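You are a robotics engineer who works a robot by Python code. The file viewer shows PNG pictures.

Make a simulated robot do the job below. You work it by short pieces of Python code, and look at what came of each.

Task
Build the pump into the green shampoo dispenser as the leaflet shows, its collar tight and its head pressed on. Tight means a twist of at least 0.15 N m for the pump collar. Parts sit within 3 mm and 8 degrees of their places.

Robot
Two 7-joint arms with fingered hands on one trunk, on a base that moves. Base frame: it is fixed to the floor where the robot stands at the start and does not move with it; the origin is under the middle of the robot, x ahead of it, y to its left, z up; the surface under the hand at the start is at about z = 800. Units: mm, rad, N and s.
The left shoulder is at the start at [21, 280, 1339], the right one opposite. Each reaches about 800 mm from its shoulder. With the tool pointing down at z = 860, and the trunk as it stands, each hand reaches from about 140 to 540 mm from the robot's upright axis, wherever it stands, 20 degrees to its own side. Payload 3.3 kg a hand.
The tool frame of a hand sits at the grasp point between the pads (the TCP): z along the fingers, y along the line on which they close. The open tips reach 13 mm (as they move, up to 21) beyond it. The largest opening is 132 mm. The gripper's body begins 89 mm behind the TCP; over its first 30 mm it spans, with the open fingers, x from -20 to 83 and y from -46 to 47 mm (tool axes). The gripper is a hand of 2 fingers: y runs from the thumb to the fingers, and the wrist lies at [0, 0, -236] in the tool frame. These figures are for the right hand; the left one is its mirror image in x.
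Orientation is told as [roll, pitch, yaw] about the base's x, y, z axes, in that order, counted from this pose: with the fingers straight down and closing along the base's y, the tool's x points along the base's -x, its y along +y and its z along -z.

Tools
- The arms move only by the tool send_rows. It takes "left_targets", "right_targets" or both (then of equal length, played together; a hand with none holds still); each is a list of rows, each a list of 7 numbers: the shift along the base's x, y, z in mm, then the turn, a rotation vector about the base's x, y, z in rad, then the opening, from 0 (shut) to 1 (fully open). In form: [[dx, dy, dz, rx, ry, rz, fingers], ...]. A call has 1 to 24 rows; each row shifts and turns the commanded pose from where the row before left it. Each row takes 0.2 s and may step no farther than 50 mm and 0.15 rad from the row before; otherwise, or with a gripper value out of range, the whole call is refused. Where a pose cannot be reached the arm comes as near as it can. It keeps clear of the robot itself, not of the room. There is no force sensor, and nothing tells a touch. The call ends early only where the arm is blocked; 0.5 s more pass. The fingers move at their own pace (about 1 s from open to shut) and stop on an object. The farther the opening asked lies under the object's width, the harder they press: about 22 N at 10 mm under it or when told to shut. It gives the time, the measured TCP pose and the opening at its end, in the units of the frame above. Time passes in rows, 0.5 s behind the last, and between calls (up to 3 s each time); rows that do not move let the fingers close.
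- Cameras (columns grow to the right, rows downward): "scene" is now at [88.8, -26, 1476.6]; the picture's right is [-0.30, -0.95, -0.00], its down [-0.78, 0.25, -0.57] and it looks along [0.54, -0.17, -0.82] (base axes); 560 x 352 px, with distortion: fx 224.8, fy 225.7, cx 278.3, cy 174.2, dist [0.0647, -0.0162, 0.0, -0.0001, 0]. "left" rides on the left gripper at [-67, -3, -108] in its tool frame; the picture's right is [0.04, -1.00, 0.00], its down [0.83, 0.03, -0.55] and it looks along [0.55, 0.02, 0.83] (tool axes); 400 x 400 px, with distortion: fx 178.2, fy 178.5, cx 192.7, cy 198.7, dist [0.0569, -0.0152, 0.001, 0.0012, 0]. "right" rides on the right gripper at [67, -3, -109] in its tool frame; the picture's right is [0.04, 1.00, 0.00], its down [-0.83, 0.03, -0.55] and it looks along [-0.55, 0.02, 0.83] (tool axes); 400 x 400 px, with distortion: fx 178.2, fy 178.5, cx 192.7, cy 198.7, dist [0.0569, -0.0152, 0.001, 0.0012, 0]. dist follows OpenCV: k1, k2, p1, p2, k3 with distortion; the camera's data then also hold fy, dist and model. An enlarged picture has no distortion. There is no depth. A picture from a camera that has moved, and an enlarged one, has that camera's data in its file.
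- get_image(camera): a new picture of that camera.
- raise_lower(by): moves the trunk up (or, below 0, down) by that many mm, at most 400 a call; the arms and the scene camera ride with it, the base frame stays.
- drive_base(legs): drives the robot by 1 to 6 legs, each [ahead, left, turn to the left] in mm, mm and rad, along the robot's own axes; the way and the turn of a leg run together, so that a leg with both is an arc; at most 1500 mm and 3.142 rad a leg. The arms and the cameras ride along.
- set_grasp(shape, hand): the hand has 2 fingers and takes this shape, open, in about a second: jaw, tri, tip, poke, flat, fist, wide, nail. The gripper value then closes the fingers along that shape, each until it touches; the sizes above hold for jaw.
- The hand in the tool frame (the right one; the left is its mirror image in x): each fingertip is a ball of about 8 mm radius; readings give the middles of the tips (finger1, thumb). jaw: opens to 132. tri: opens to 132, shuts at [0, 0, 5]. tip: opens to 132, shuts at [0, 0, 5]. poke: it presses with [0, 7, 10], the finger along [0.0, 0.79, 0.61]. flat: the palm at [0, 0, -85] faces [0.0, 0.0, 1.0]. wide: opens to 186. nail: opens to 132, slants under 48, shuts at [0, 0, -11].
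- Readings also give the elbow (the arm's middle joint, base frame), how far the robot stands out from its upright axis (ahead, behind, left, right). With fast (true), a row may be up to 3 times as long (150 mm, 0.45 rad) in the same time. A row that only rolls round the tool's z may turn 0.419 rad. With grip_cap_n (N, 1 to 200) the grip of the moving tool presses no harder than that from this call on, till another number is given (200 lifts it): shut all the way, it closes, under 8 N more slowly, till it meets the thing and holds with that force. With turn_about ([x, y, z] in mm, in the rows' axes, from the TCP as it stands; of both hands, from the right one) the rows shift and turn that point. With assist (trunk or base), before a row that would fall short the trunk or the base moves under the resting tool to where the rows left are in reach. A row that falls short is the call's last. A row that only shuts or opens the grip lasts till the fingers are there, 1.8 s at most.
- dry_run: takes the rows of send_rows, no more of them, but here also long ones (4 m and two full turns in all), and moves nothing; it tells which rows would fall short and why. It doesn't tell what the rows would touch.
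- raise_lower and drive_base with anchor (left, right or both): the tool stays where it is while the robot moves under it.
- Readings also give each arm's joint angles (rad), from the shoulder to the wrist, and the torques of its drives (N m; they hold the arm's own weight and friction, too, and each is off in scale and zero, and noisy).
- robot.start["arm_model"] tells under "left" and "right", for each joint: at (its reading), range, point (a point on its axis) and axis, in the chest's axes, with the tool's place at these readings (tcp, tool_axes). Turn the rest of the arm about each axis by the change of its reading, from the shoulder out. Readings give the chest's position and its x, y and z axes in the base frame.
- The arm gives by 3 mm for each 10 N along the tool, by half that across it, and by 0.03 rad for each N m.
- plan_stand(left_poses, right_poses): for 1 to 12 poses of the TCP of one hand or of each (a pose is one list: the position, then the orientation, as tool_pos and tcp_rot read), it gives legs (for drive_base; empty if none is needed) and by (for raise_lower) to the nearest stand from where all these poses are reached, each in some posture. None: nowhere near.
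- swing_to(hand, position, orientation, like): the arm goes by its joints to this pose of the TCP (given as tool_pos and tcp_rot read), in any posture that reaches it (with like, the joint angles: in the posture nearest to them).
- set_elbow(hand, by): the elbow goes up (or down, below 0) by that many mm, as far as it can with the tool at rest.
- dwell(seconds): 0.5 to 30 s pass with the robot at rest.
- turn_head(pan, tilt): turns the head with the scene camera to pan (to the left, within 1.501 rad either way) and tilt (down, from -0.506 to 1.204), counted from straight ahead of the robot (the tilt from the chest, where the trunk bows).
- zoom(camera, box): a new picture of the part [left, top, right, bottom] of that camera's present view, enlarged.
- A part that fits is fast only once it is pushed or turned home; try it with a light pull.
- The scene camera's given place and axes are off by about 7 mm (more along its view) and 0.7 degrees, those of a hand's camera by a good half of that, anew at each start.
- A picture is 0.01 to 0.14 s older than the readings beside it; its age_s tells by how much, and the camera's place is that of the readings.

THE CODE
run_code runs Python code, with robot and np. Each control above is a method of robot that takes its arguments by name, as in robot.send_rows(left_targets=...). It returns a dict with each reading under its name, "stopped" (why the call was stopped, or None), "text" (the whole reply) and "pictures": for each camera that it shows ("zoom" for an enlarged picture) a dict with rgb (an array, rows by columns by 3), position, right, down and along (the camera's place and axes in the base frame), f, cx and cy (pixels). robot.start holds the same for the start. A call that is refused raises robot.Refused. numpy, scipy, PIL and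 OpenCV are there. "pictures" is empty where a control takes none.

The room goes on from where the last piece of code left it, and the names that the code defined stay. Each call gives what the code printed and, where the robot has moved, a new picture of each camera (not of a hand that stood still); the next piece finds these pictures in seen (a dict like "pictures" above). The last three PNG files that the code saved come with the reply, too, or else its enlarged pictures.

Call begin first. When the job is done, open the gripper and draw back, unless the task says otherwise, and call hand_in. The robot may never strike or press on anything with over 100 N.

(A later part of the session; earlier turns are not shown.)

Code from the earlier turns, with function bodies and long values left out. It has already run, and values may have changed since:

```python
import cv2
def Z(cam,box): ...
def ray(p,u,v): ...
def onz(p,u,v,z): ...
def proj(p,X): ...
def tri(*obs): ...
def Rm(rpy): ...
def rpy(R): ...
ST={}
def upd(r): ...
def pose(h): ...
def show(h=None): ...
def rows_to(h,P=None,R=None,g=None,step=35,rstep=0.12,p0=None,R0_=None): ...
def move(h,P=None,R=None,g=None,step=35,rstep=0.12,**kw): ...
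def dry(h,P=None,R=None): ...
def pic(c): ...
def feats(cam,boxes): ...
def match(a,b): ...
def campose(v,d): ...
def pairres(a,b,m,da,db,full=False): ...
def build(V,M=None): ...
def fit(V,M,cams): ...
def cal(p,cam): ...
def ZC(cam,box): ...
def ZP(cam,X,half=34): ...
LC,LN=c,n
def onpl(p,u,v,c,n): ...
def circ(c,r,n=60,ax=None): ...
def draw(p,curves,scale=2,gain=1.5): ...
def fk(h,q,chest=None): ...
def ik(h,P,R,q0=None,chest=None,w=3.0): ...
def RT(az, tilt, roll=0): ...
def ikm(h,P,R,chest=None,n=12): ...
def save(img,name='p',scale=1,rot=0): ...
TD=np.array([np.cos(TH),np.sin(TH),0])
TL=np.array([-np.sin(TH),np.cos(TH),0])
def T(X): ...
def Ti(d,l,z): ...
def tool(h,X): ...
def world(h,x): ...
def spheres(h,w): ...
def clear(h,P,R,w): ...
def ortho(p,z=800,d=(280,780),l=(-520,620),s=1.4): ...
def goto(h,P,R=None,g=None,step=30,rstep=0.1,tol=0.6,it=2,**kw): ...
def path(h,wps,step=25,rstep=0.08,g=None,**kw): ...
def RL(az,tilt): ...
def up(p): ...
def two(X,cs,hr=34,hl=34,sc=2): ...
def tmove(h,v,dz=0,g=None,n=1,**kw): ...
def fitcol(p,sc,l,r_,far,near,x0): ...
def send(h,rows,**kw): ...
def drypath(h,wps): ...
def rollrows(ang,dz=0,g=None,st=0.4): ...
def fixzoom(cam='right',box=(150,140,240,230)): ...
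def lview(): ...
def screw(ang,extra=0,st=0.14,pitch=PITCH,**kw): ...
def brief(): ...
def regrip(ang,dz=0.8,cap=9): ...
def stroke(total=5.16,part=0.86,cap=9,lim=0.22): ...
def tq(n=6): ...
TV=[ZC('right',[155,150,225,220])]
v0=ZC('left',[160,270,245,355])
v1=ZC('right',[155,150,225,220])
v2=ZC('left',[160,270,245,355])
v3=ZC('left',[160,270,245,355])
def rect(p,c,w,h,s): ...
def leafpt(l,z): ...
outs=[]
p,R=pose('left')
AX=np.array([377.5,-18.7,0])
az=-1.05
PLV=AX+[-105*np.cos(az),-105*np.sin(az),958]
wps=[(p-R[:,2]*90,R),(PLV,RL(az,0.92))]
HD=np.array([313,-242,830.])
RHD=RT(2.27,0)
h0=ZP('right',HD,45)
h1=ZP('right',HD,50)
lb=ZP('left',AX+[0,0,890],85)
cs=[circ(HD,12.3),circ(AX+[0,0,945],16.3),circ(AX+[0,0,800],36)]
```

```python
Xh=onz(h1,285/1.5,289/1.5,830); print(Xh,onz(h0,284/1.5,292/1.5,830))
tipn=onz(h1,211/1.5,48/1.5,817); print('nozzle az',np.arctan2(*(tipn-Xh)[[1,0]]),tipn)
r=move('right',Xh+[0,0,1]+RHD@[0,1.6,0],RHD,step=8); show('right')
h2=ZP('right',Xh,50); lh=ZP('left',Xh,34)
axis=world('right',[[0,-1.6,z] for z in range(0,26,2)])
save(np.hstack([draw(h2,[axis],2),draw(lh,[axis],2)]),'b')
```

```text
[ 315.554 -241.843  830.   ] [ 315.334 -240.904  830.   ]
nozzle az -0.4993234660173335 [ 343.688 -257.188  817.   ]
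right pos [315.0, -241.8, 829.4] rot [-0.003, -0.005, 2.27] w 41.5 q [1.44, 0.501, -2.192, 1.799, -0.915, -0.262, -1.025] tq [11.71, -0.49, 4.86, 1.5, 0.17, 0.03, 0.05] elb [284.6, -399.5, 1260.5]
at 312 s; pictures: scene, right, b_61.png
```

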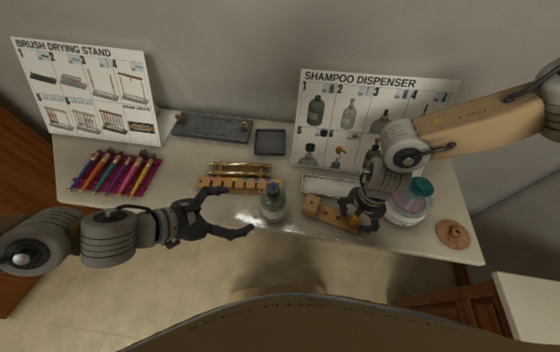

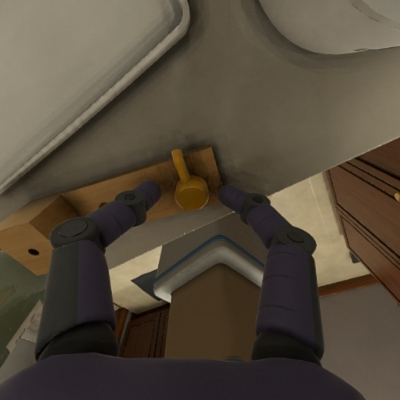

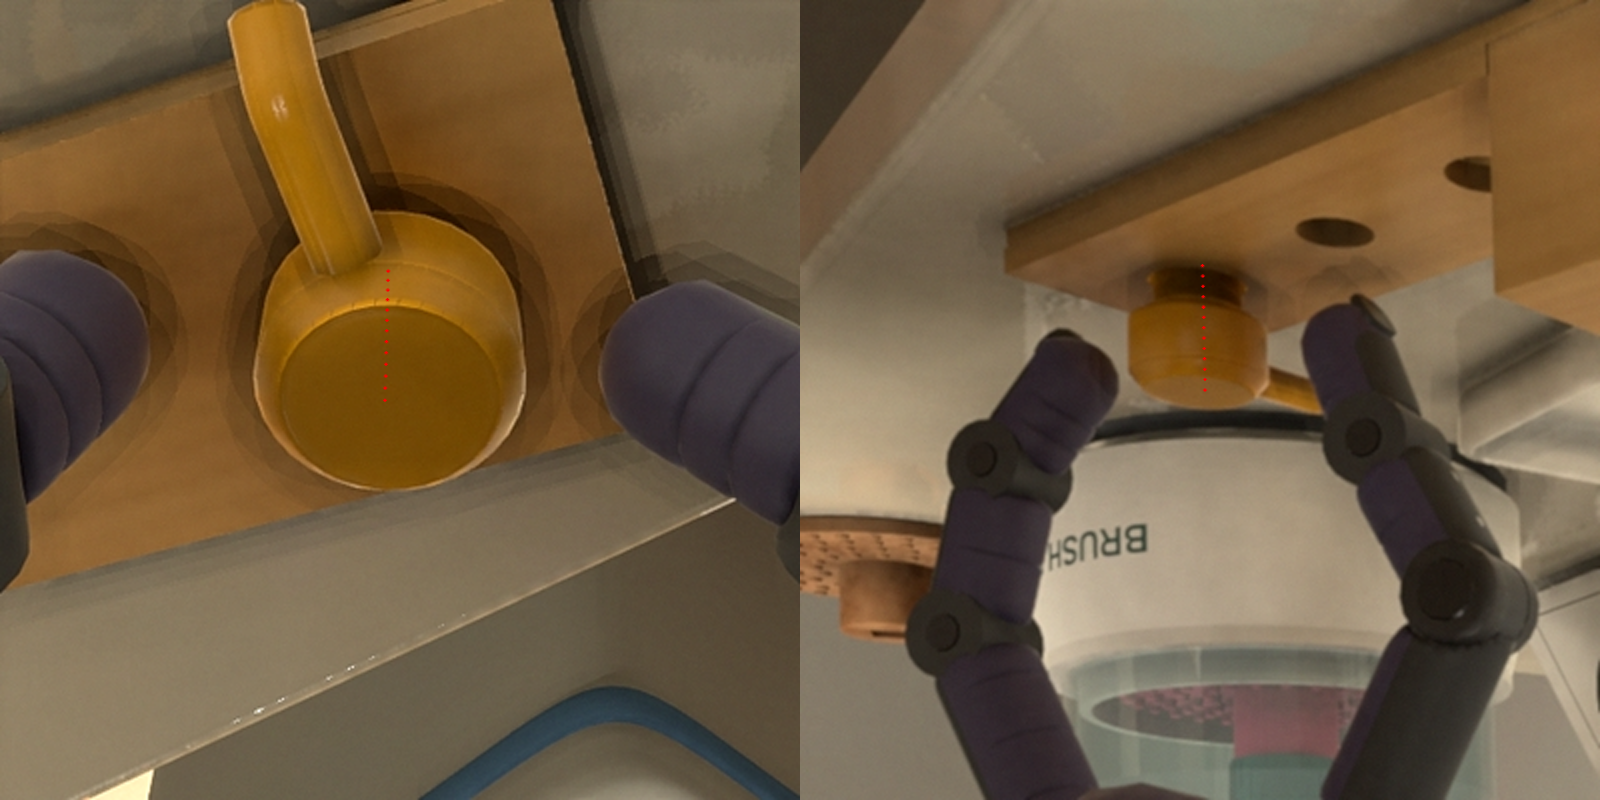

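```python
r=tmove('right',[0.6,1.0,0])
r=send('right',[[0,0,0,0,0,0,0.0]],grip_cap_n=6); show('right'); print(ST['right_fingertips'])
h3=ZC('right',[140,140,240,240]); lh=ZP('left',Xh,34)
r=send('right',[[0,0,3,0,0,0,0]]*4+[[0,0,10,0,0,0,0]]*3,grip_cap_n=12); show('right')
h4=ZC('right',[140,140,240,240]); lh2=ZP('left',pose('right')[0],34)
save(np.hstack([draw(x,[],1.1) for x in (h3,lh,h4,lh2)]),'b')
```

```text
right pos [313.9, -242.2, 829.4] rot [-0.003, -0.005, 2.27] w 21.2 q [1.44, 0.506, -2.192, 1.806, -0.913, -0.265, -1.025] tq [11.87, -0.15, 4.87, 1.74, 0.08, 0.07, 0.09] elb [283.3, -402.6, 1258.3]
[[0.1, 19.2, 5.0], [0.0, -17.8, 3.8]]
right pos [314.7, -242.7, 870.2] rot [-0.004, -0.003, 2.27] w 20.8 q [1.539, 0.541, -2.154, 1.922, -1.002, -0.229, -0.948] tq [11.58, -0.7, 5.22, 1.25, 0.05, 0.17, 0.09] elb [281.3, -408.0, 1287.9]
at 316 s; pictures: scene, right, b_62.png
```

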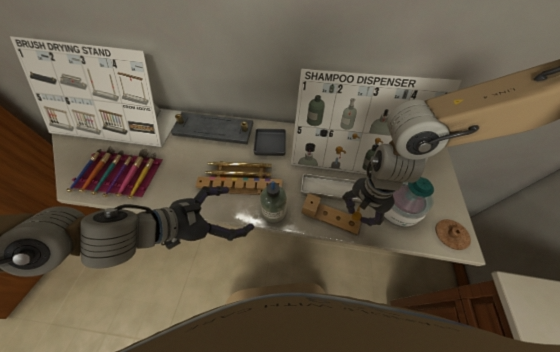

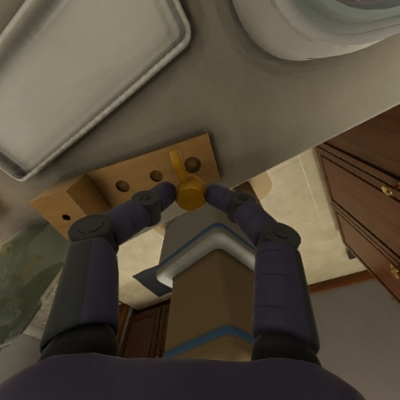

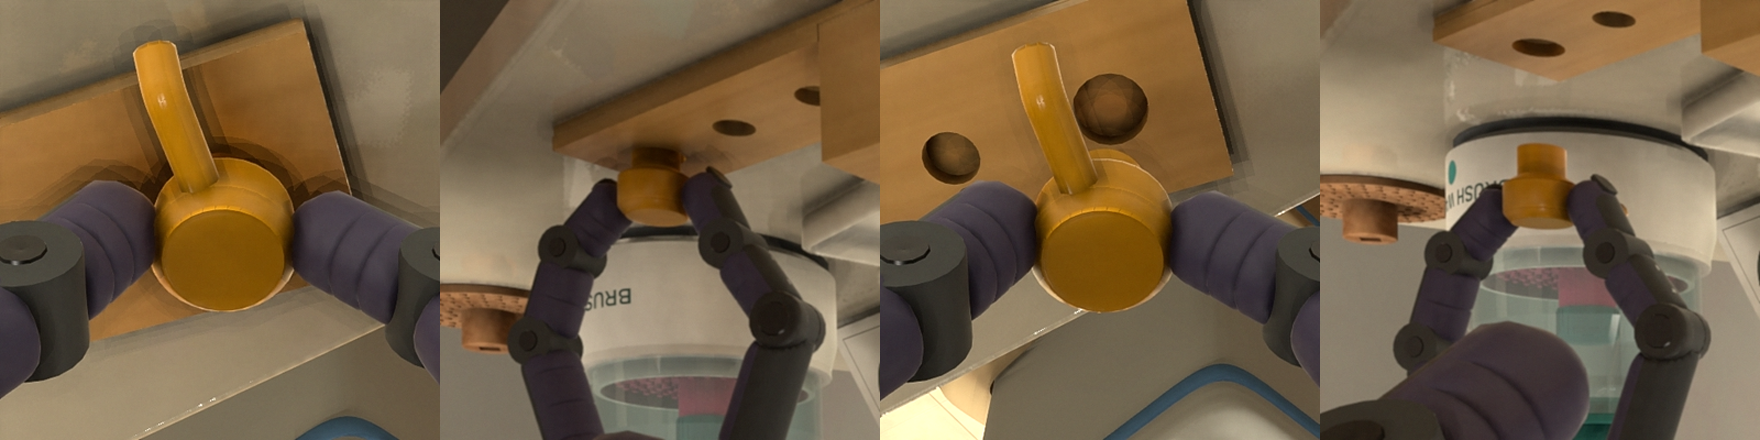

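```python
r=move('right',np.array([325,-200,1015.]),RT(1.6,0),step=20); show('right')
sb=ZP('scene',AX+[0,0,870],30); lb=ZP('left',AX+[0,0,870],60); rb=ZP('right',AX+[0,0,870],50)
def ring(z,r=36.3): 
    t=np.radians(np.arange(0,360,10)); return AX+np.c_[r*np.cos(t),r*np.sin(t),0*t+z]
i1=cv2.resize(draw(sb,[ring(866),ring(800)],2),(1280,800))[:,340:940]
save(np.hstack([i1,draw(lb,[ring(866)],2)]),'b')
```

```text
right pos [325.1, -201.0, 1017.9] rot [-0.002, 0.001, 1.596] w 20.8 q [1.918, 0.475, -1.939, 2.121, -1.239, 0.147, 0.017] tq [11.58, -0.97, 5.61, -0.03, 0.04, 0.18, 0.04] elb [278.7, -388.6, 1387.8]
at 318 s; pictures: scene, right, b_63.png
```

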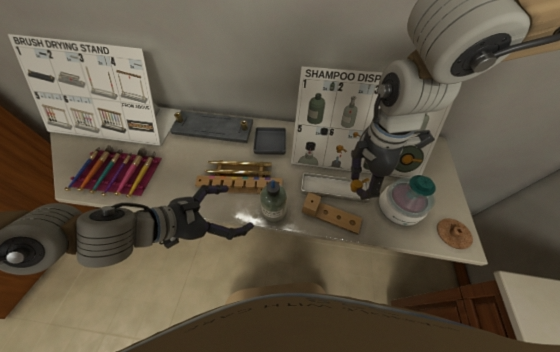

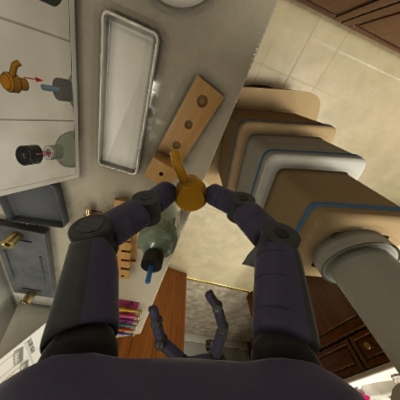

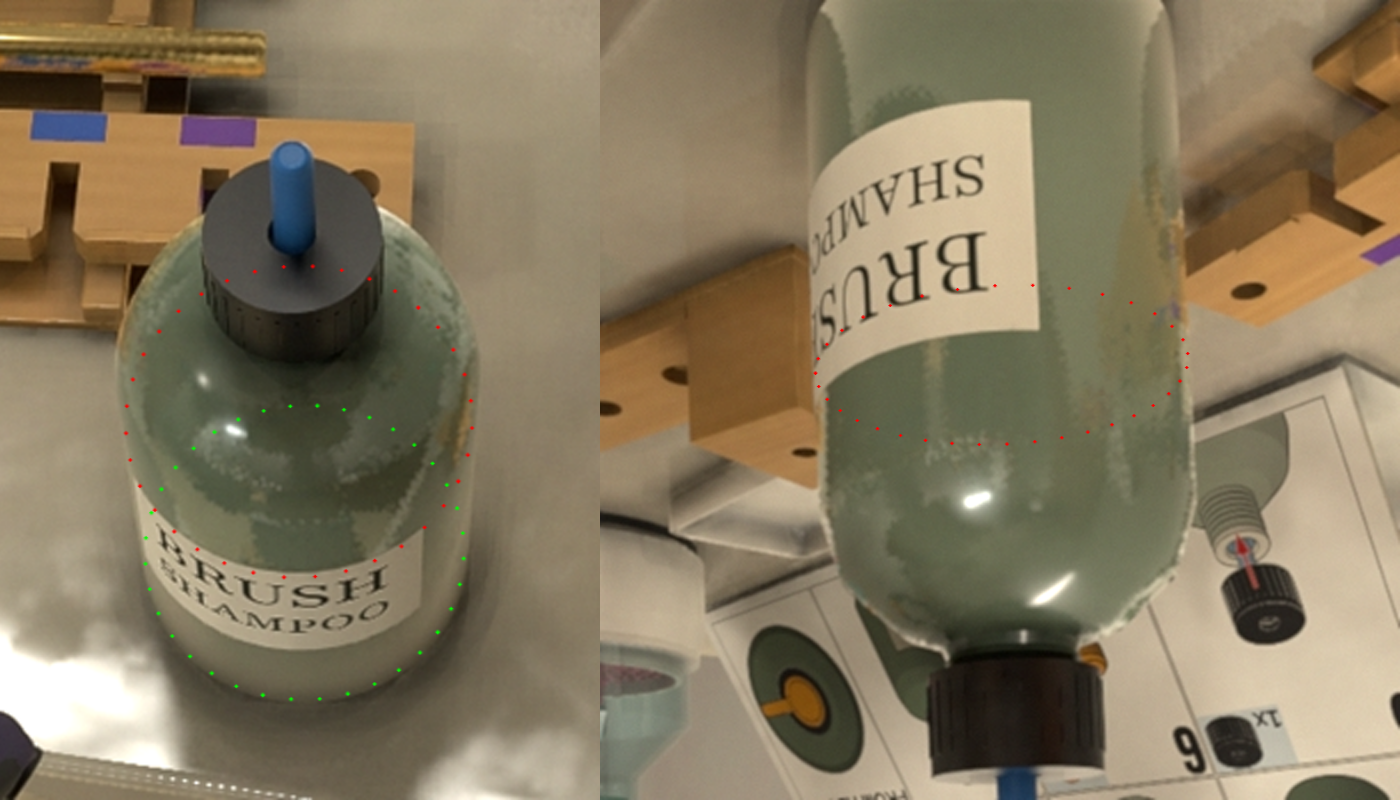

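```python
def oncyl(p,u,v,c,r=36.8):
    o,d=ray(p,u,v); oc=(o-c)[:2]; A=d[:2]@d[:2]; B=2*oc@d[:2]; Cc=oc@oc-r*r
    t=(-B-np.sqrt(max(B*B-4*A*Cc,0)))/(2*A); X=o+t*d; return np.degrees(np.arctan2(X[1]-c[1],X[0]-c[0]))%360,X[2]
sp=lambda u,v:((u+340)*sb['rgb'].shape[1]/1280,v*sb['rgb'].shape[0]/800)
Xst,e=tri((sb,*sp(293,236)),(lb,(1018-600)/2,775/2)); print('collar top',Xst,e)
c=np.array([Xst[0],Xst[1],0])
print('H edge',oncyl(sb,*sp(423,528),c),oncyl(sb,*sp(419,599),c),'B edge',oncyl(sb,*sp(138,487),c),oncyl(lb,439/2,329/2,c),oncyl(lb,430/2,101/2,c))
hp=ZC('right',[140,140,240,240]); p,R=pose('right')
ct=tool('right',onz(hp,224/1.1,258/1.1,p[2]+0.5)); nt=tool('right',onz(hp,155/1.1,51/1.1,p[2]-12.5)); print(ct,nt)
NZ=(nt-ct)*[1,1,0]; NZ/=np.linalg.norm(NZ); w=R@NZ; print('nozzle - yaw',np.arctan2(w[1],w[0])-ST['right_tcp_rot'][2])
```

```text
collar top [376.497 -18.659 944.497] [1.12, 1.12]
H edge (np.float64(218.56911966297918), np.float64(869.5492752657917)) (np.float64(217.866406723488), np.float64(834.3918960774467)) B edge (np.float64(111.57594000783489), np.float64(869.3951418478675)) (np.float64(107.39839643880055), np.float64(874.0216229887321)) (np.float64(107.19814545977279), np.float64(834.819323706716))
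[-0.807 -1.598 -0.498] [ 27.868 -13.498  12.555]
nozzle - yaw -2.748215506463761
at 318 s; pictures: 726_zoom.png
```

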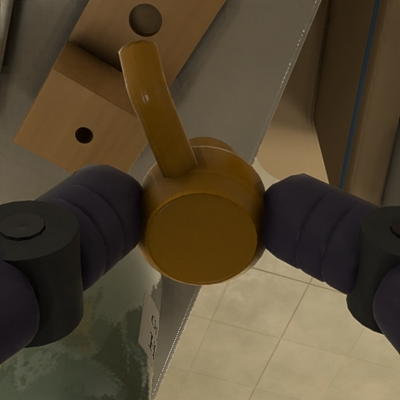

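```python
RP=RT(0.888,0); AX=np.array([376.8,-18.7,0])
r=path('right',[([360,-90,1025],RT(1.1,0)),(AX+[0,0,1011]+RP@[0.8,1.6,0],RP)],step=18); show('right')
a=ZP('right',AX+[0,0,975],42); b=ZP('left',AX+[0,0,978],34)
cs=[circ(AX+[0,0,944.5],16.3),circ(AX+[0,0,973],3.7)]
save(np.hstack([draw(a,cs,2,1.8),draw(b,cs,2,1.6)]),'b')
```

```text
right pos [374.3, -16.2, 1009.4] rot [0.002, -0.004, 0.893] w 20.8 q [1.838, -0.169, -1.922, 1.377, -1.225, 0.323, 0.667] tq [13.5, 1.78, 5.55, -0.31, 0.05, 0.09, 0.06] elb [297.6, -203.0, 1368.6]
at 321 s; pictures: scene, right, b_64.png
```

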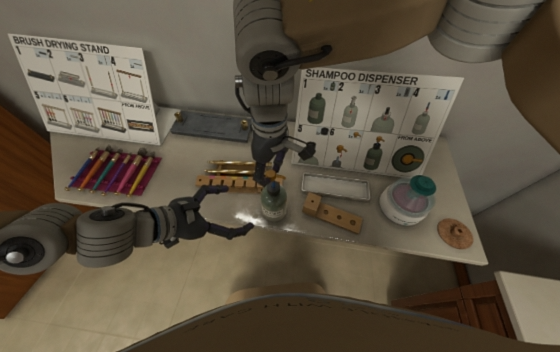

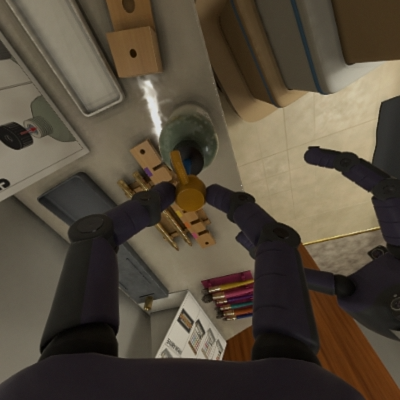

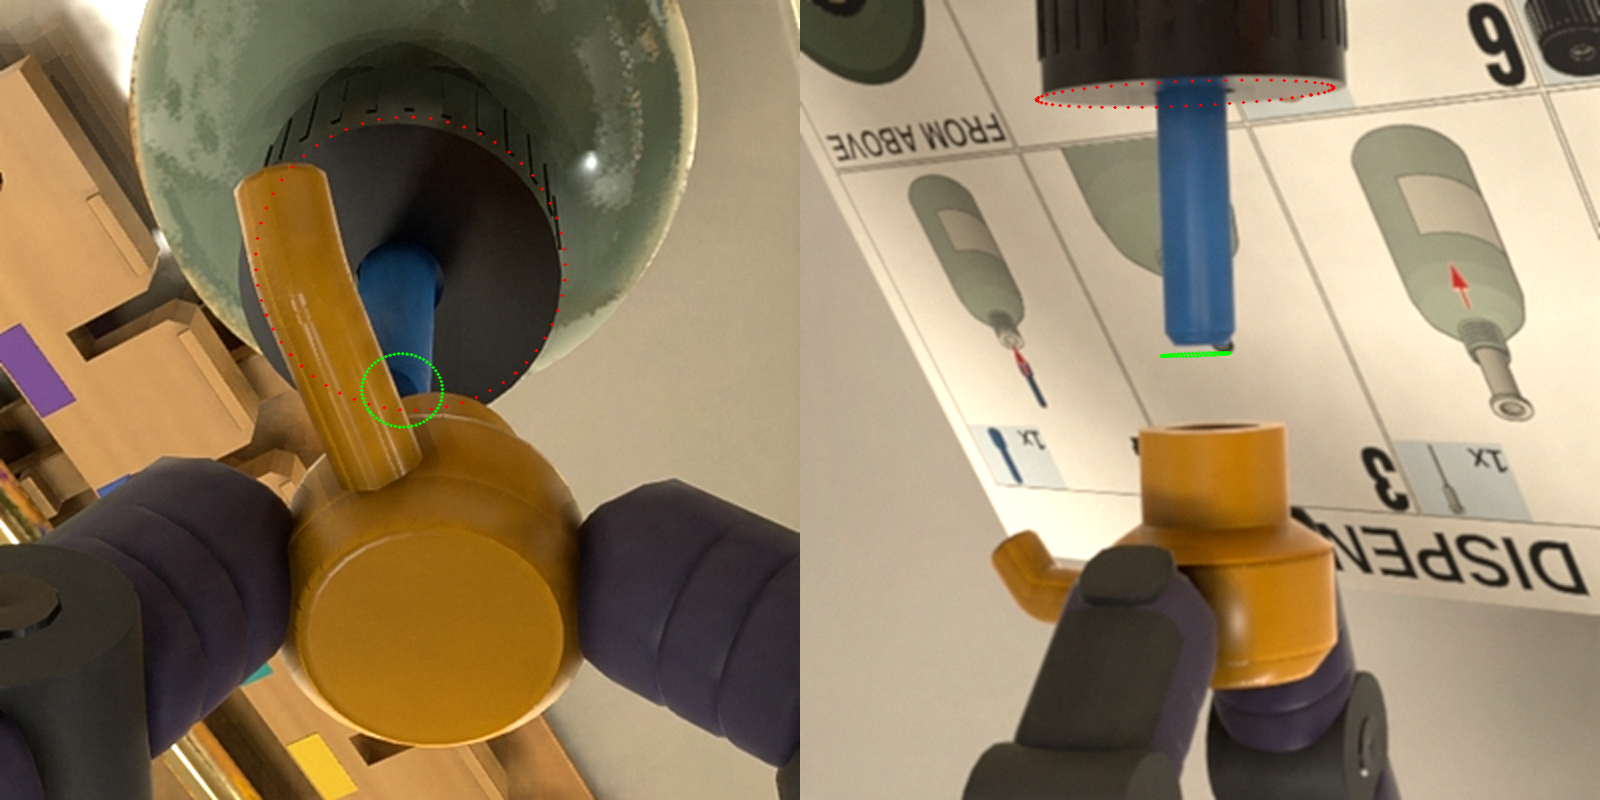

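```python
Xs,e=tri((a,393/2,400/2),(b,400/2,344/2)); Xc,e0=tri((a,400/2,273/2),(b,393/2,91/2)); Xb,e1=tri((a,438/2,471/2),(b,413/2,428/2)); Xt,e2=tri((a,432/2,637/2),(b,422/2,672/2))
print('stem',Xs,e,'collar',Xc,e0,'\nboss',Xb,e1,'top',Xt,e2, tool('right',Xb),tool('right',Xt))
d=Xs-Xb+[0,0,2.5]; print(d)
r=send('right',[[d[0],d[1],0,0,0,0,0],[0,0,d[2]/2,0,0,0,0],[0,0,d[2]/2,0,0,0,0]]); show('right')
a=ZP('right',AX+[0,0,975],42); b=ZP('left',AX+[0,0,972],34)
save(np.hstack([draw(a,[],2,1.8),draw(b,[],2,1.6)]),'b')
```

```text
stem [377.818 -18.311 972.195] [0.49, 0.49] collar [377.951 -18.867 944.17 ] [0.09, 0.09] 
boss [376.139 -13.548 980.923] [0.29, 0.29] top [ 376.208  -13.64  1006.85 ] [0.47, 0.47] [-3.105  0.174 28.49 ] [-3.181  0.114  2.563]
[ 1.679 -4.763 -6.227]
right pos [377.1, -22.5, 1003.3] rot [-0.001, 0.005, 0.894] w 20.8 q [1.827, -0.162, -1.934, 1.377, -1.223, 0.316, 0.656] tq [12.89, 0.95, 5.4, -0.64, 0.1, 0.14, 0.07] elb [296.8, -206.5, 1363.5]
at 322 s; pictures: scene, right, b_65.png
```

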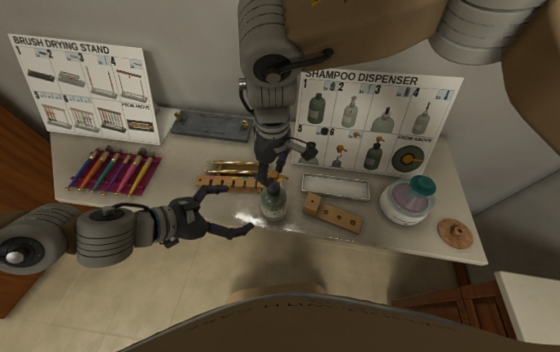

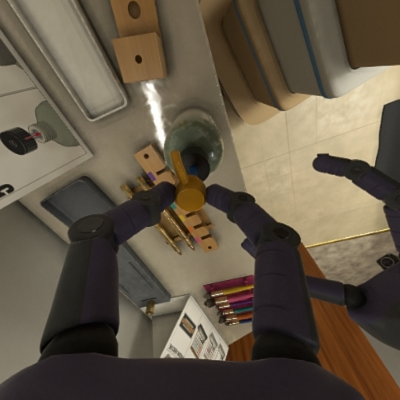

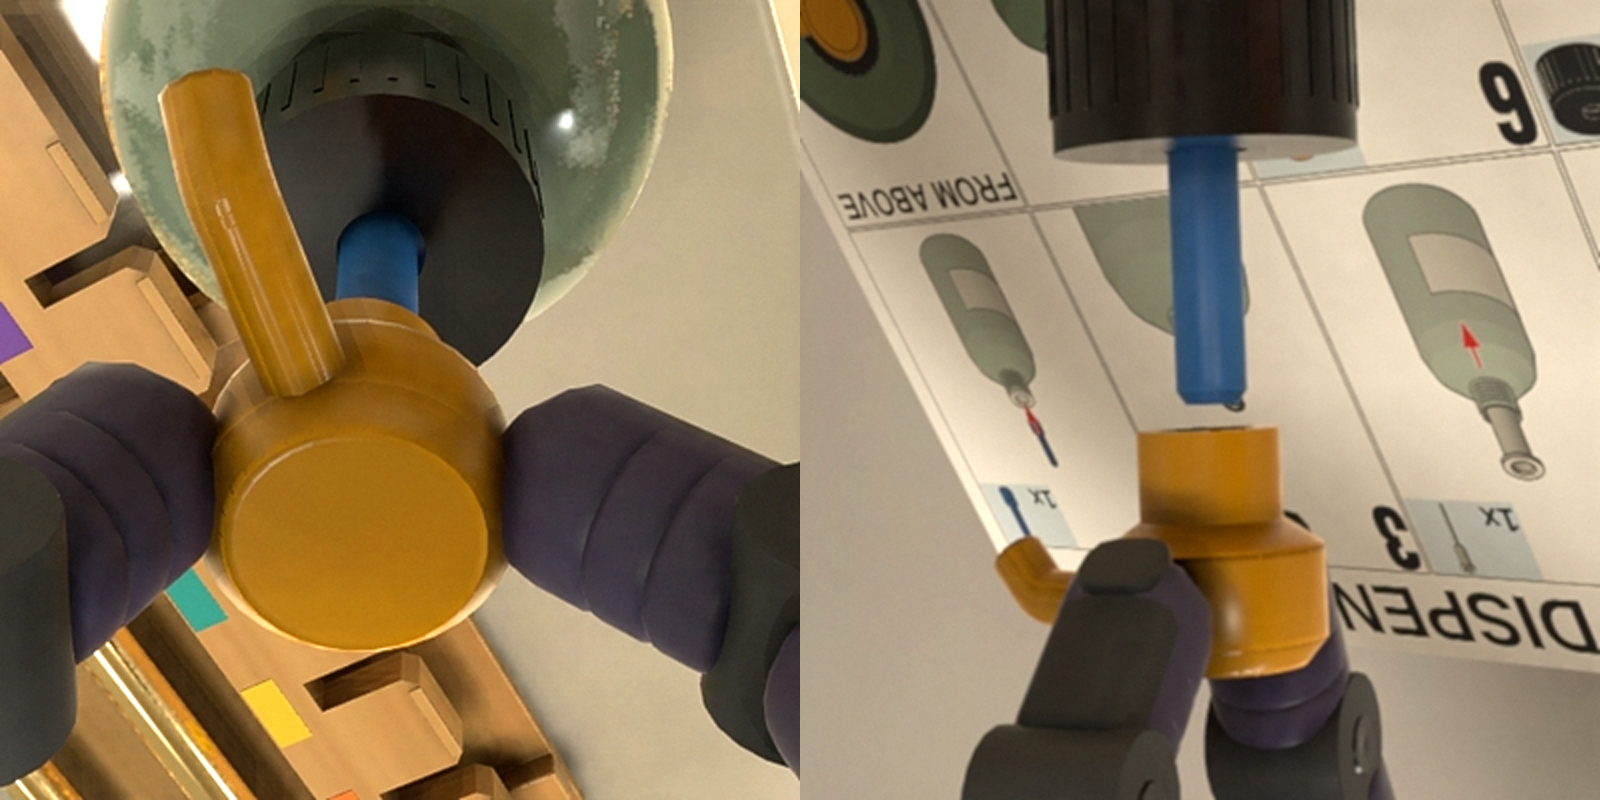

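```python
r=send('right',[[-0.33,1.15,-1.0,0,0,0,0]]); show('right')
def hv(): return ZC('right',[150,130,234,214]),ZC('left',[162,177,230,245])
a,b=hv()
save(np.hstack([draw(a,[],2,1.8),draw(b,[],2,1.6)]),'b')
```

```text
right pos [377.2, -20.2, 1002.7] rot [-0.001, 0.005, 0.894] w 20.8 q [1.826, -0.168, -1.936, 1.368, -1.223, 0.319, 0.653] tq [13.01, 0.96, 5.23, -0.71, 0.06, 0.13, 0.08] elb [299.6, -206.0, 1363.6]
at 323 s; pictures: scene, b_66.png
```

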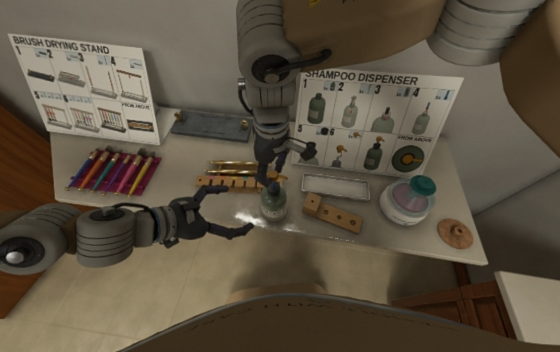

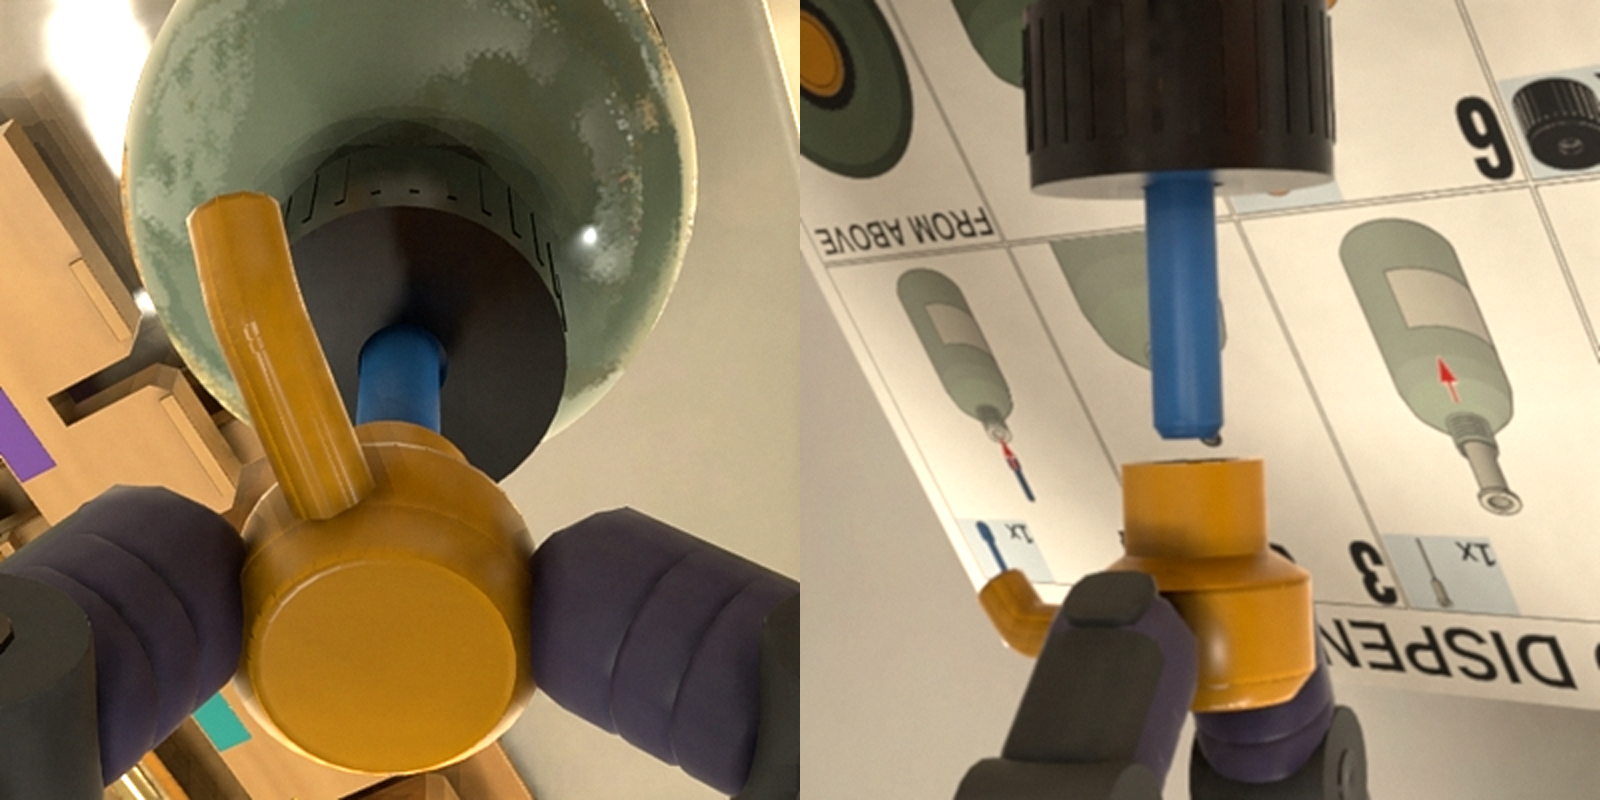

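```python
def force(h,tau,tau0):
    q=np.array(ST[h+'_joint angles']); J=np.zeros((3,7)); p0=fk(h,q)[0]
    for i in range(7):
        dq=q.copy(); dq[i]+=1e-4; J[:,i]=(fk(h,dq)[0]-p0)/1e-4/1000
    W=np.diag(1/np.array([.45,.6,.3,.3,.1,.1,.03]))
    return -np.linalg.lstsq(W@J.T,W@(np.array(tau)-tau0),rcond=None)[0]   # force on the hand
def avg(h='right',n=3):
    A=[ST[h+'_joint torques']]
    for i in range(n-1): upd(robot.dwell(seconds=0.5)); A.append(ST[h+'_joint torques'])
    return np.mean(A,0)
r=send('right',[[-0.5,0.05,0,0,0,0,0]]*1+[[0,0,0,0,0,0,0]],grip_cap_n=20)
tau0=avg(n=4); print(tau0)
HV=[hv()[1]]; zc=0
for i in range(4):
    r=send('right',[[0,0,-1,0,0,0,0]]*3); zc-=3
    print(zc,ST['right_tool_pos'],ST['right_gripper_width'],'F',force('right',avg(),tau0)); HV.append(hv()[1])
save(np.hstack([draw(x,[],1,1.6)[:,40:360] for x in HV]),'b',1.1)
```

```text
[13.21   1.1    5.315 -0.577  0.053  0.108  0.087]
-3 [376.1, -21.5, 998.3] 20.5 F [ 0.059 -0.013  0.027]
-6 [375.4, -22.1, 996.4] 20.5 F [0.083 0.046 1.948]
-9 [375.6, -19.9, 994.7] 20.5 F [0.077 0.121 3.594]
-12 [373.6, -22.3, 992.9] 20.4 F [0.271 0.292 5.373]
at 333 s; pictures: scene, right, b_67.png
```

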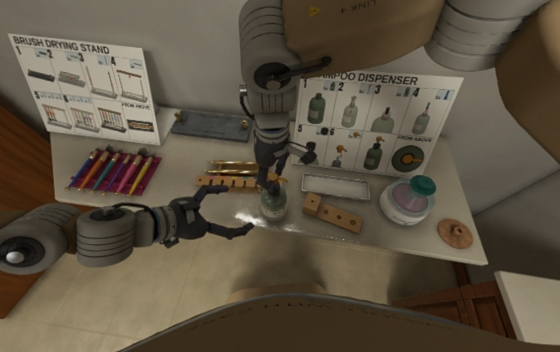

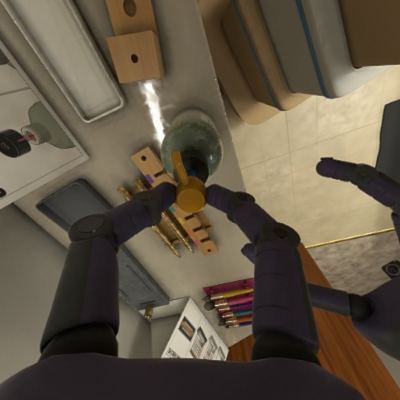

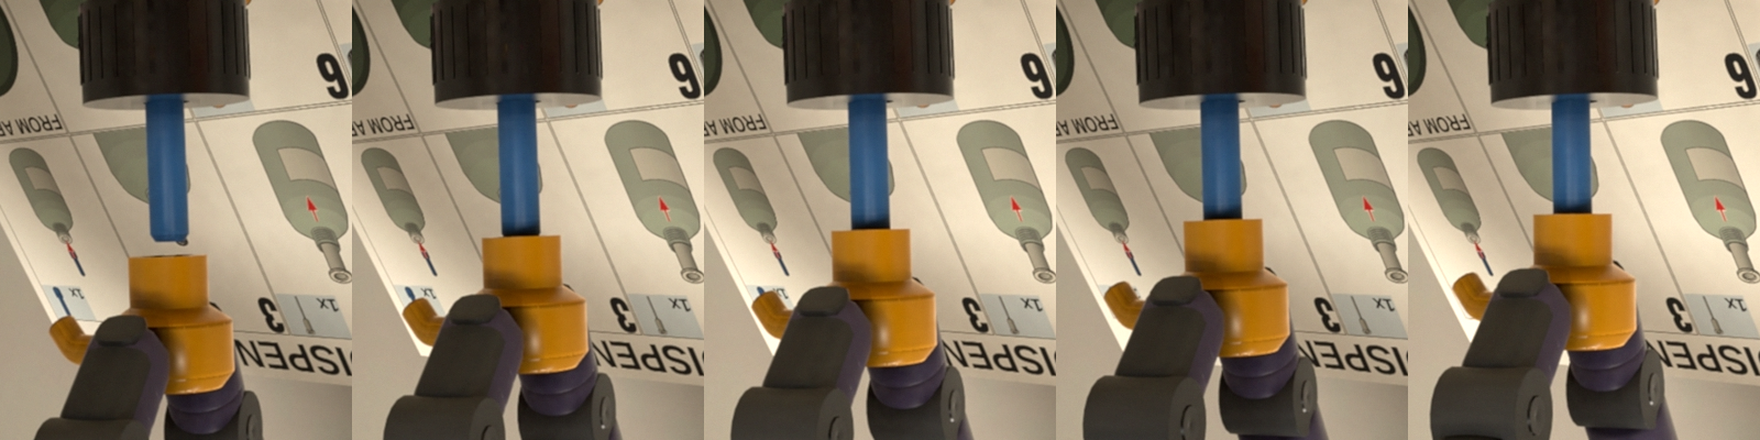

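```python
HV=[HV[-1]]
for i in range(7):
    r=send('right',[[0,0,-1,0,0,0,0]]*3); zc-=3
    F=force('right',avg(),tau0)
    print(zc,ST['right_tool_pos'],ST['right_gripper_width'],'F',F); HV.append(hv()[1])
    if F[2]>22 or np.hypot(F[0],F[1])>2.5 or r['stopped']: break
save(np.hstack([draw(x,[],1,1.6)[:,70:300] for x in HV]),'b',1.)
```

```text
-15 [376.7, -22.8, 992.1] 20.6 F [-0.225  0.238  9.759]
-18 [376.8, -20.3, 988.5] 20.6 F [-0.084  0.034  7.706]
-21 [375.9, -20.8, 988.4] 20.8 F [-0.561 -0.242 12.572]
-24 [376.4, -20.3, 986.0] 23.0 F [-0.264 -1.056 20.653]
-27 [376.7, -19.5, 985.7] 24.1 F [-0.39  -1.331 25.988]
at 342 s; pictures: scene, right, b_68.png
```

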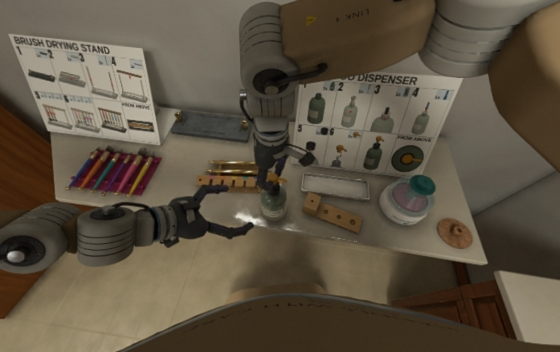

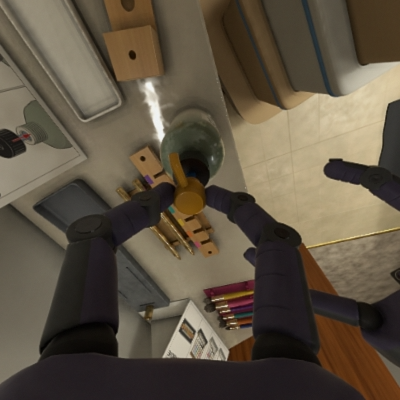

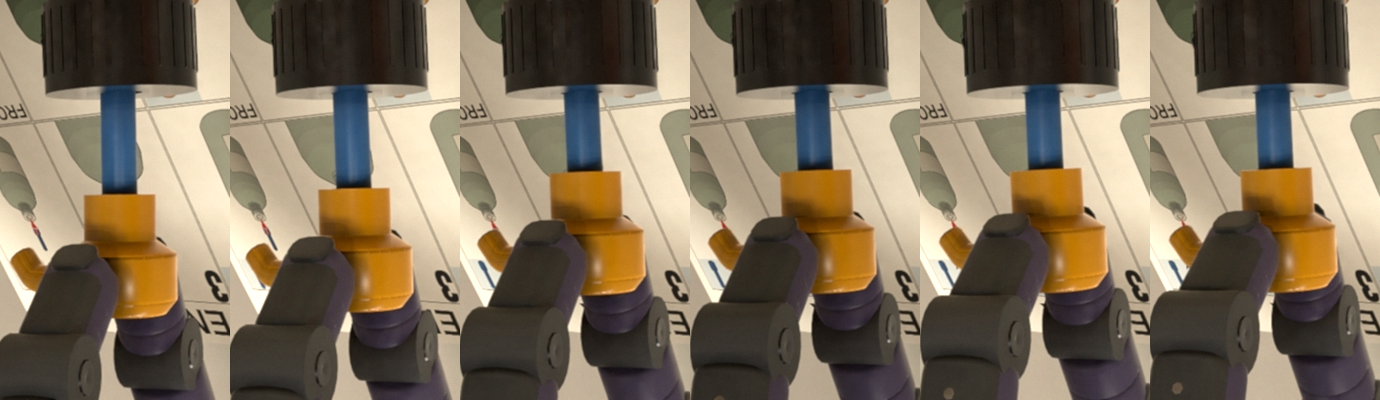

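```python
HV=[HV[-1]]
for st in (4,4,3,2,2,2):
    r=send('right',[[0,0,1,0,0,0,0]]*st); zc+=st
    F=force('right',avg(),tau0)
    print(zc,ST['right_tool_pos'],ST['right_gripper_width'],'F',F); HV.append(hv()[1])
    if F[2]<-2.0 or r['stopped']: break
save(np.hstack([draw(x,[],1,1.6)[:,70:300] for x in HV]),'b',1.)
```

```text
-23 [375.8, -20.8, 985.9] 23.5 F [ 0.438 -0.786 16.364]
-19 [376.2, -21.0, 986.7] 23.3 F [0.121 0.382 8.202]
-16 [374.7, -20.9, 987.7] 23.0 F [ 0.247 -0.07   3.958]
-14 [374.7, -21.9, 989.1] 22.8 F [ 0.501  0.204 -0.315]
-12 [375.2, -23.3, 989.4] 22.7 F [ 0.566  0.399 -1.655]
-10 [375.0, -21.2, 991.2] 21.1 F [ 0.155  0.009 -4.073]
at 353 s; pictures: scene, right, b_69.png
```

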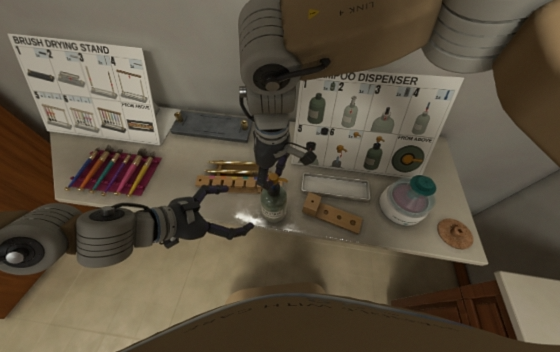

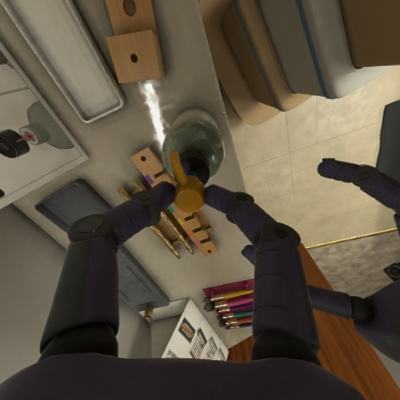

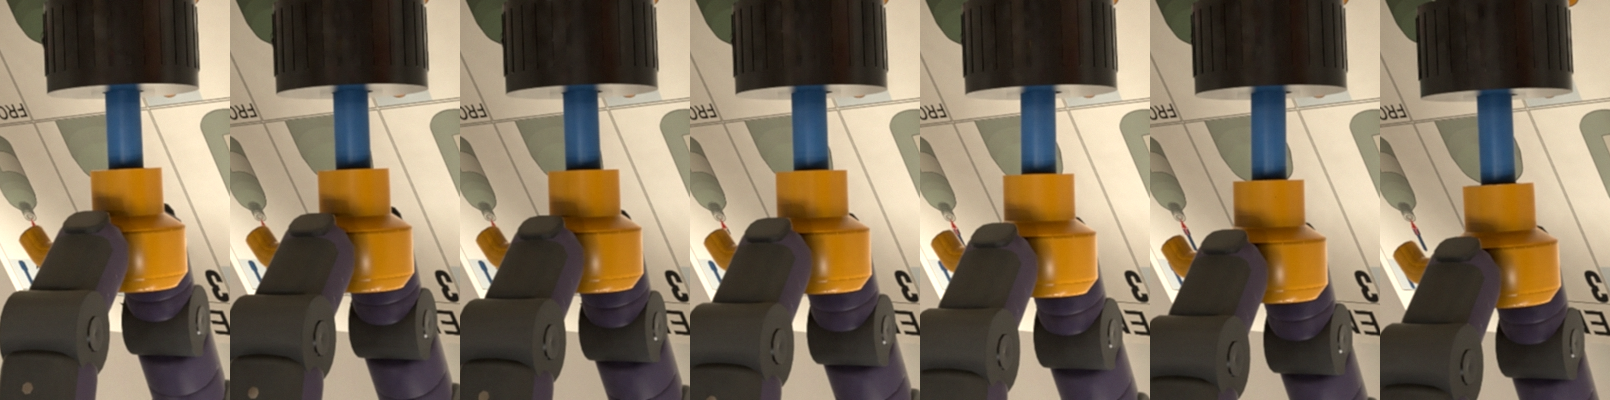

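```python
r=send('right',[[0,0,-1,0,0,0,0]]*5); zc-=5
print(zc,'F',force('right',avg(),tau0))
r=send('right',[[0,0,0,0,0,0,0.16],[0,0,0,0,0,0,0.2],[0,0,0,0,0,0,0.25],[0,0,0,0,0,0,0.34]])
r=send('right',[[0,0,8,0,0,0,0.34]]*5); show('right')
a=ZP('right',AX+[0,0,975],42); b=ZP('left',AX+[0,0,955],38)
save(np.hstack([draw(a,[],2,1.8),draw(b,[],2,1.6)]),'b')
```

```text
-15 F [-0.922  0.654  0.494]
right pos [375.5, -22.1, 1027.2] rot [-0.001, 0.005, 0.893] w 44.8 q [1.878, -0.154, -1.911, 1.396, -1.243, 0.356, 0.667] tq [13.68, 1.16, 5.71, -1.03, -0.03, 0.18, 0.08] elb [294.6, -206.3, 1383.8]
at 359 s; pictures: scene, right, b_70.png
```

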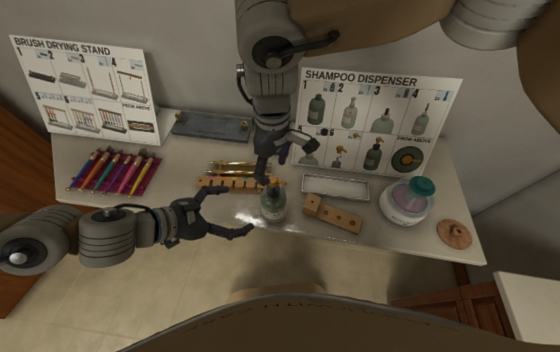

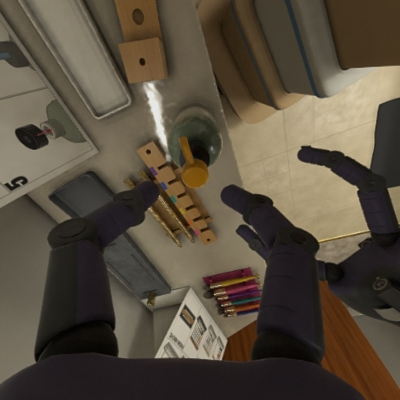

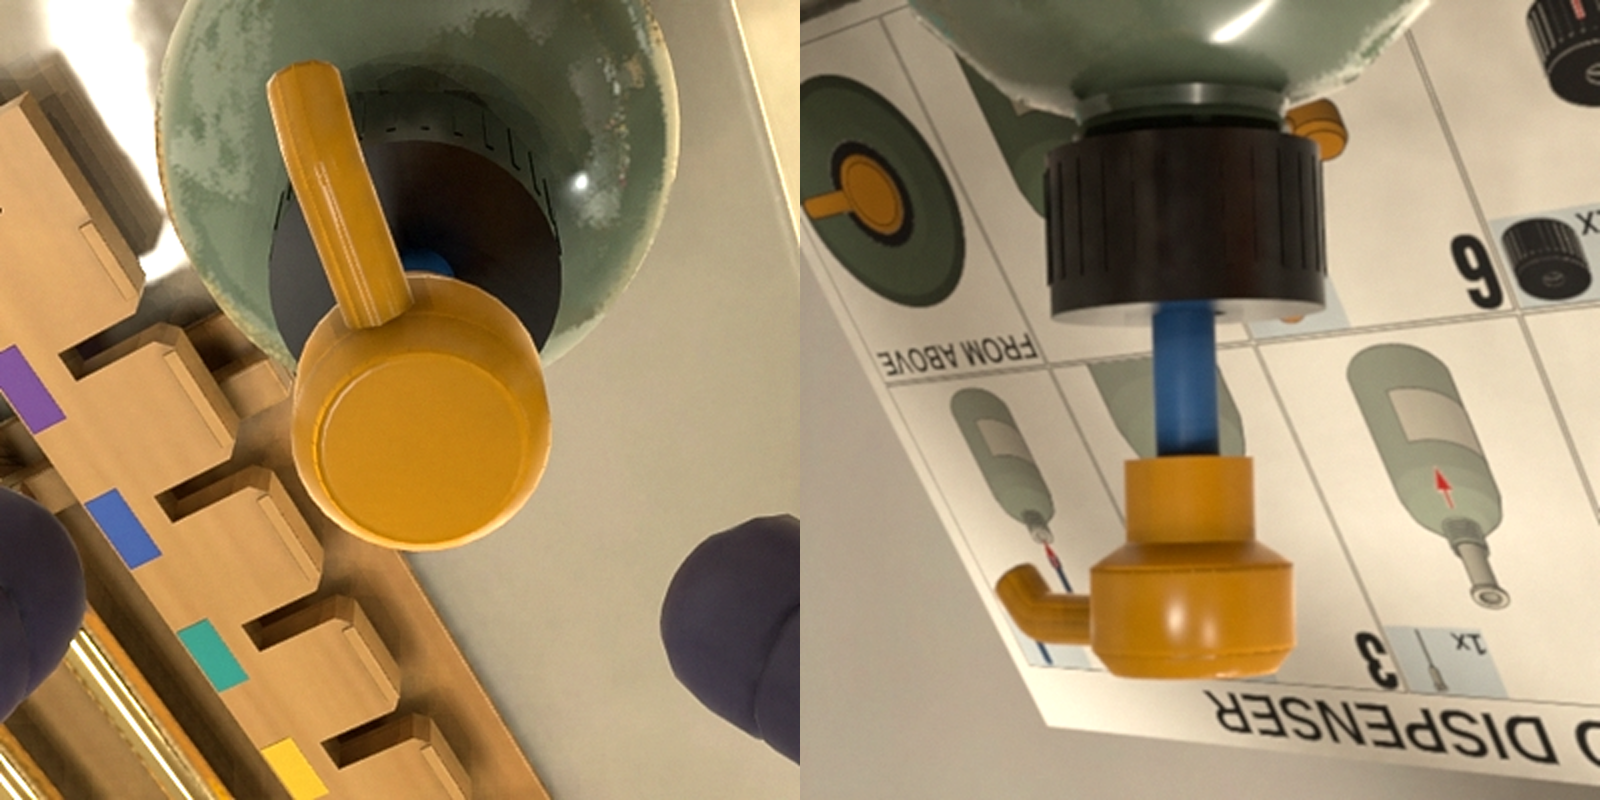

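```python
ct=onz(a,421/2,447/2,987.3); nt=onz(a,304/2,74/2,974.5); print('nozzle az',np.degrees(np.arctan2(*(nt-ct)[[1,0]]))%360,ct)
r=path('right',[([380,-110,1045],RT(0.4,0)),([420,-240,1000],RT(-0.26,0.25))],step=25,g=1.0); show('right')
outs=[]
for l,z in ((-10,850),(-112,850),(-215,862)):
    c=leafpt(l,z); outs.append(np.clip(rect(ZP('right',c,48),c,90,130,6.5)*1.7,0,255))
save(np.hstack(outs),'leaf')
```

```text
nozzle az 252.91271844401547 [374.951 -18.18  987.3  ]
right pos [419.8, -240.4, 998.1] rot [-0.004, -0.255, -0.264] w 130.9 q [1.892, 0.492, -2.056, 1.937, -1.19, -0.113, 1.67] tq [13.18, -1.2, 5.78, -0.07, -0.02, -0.09, 0.07] elb [281.1, -395.3, 1376.9]
at 363 s; pictures: scene, right, leaf_71.png
```

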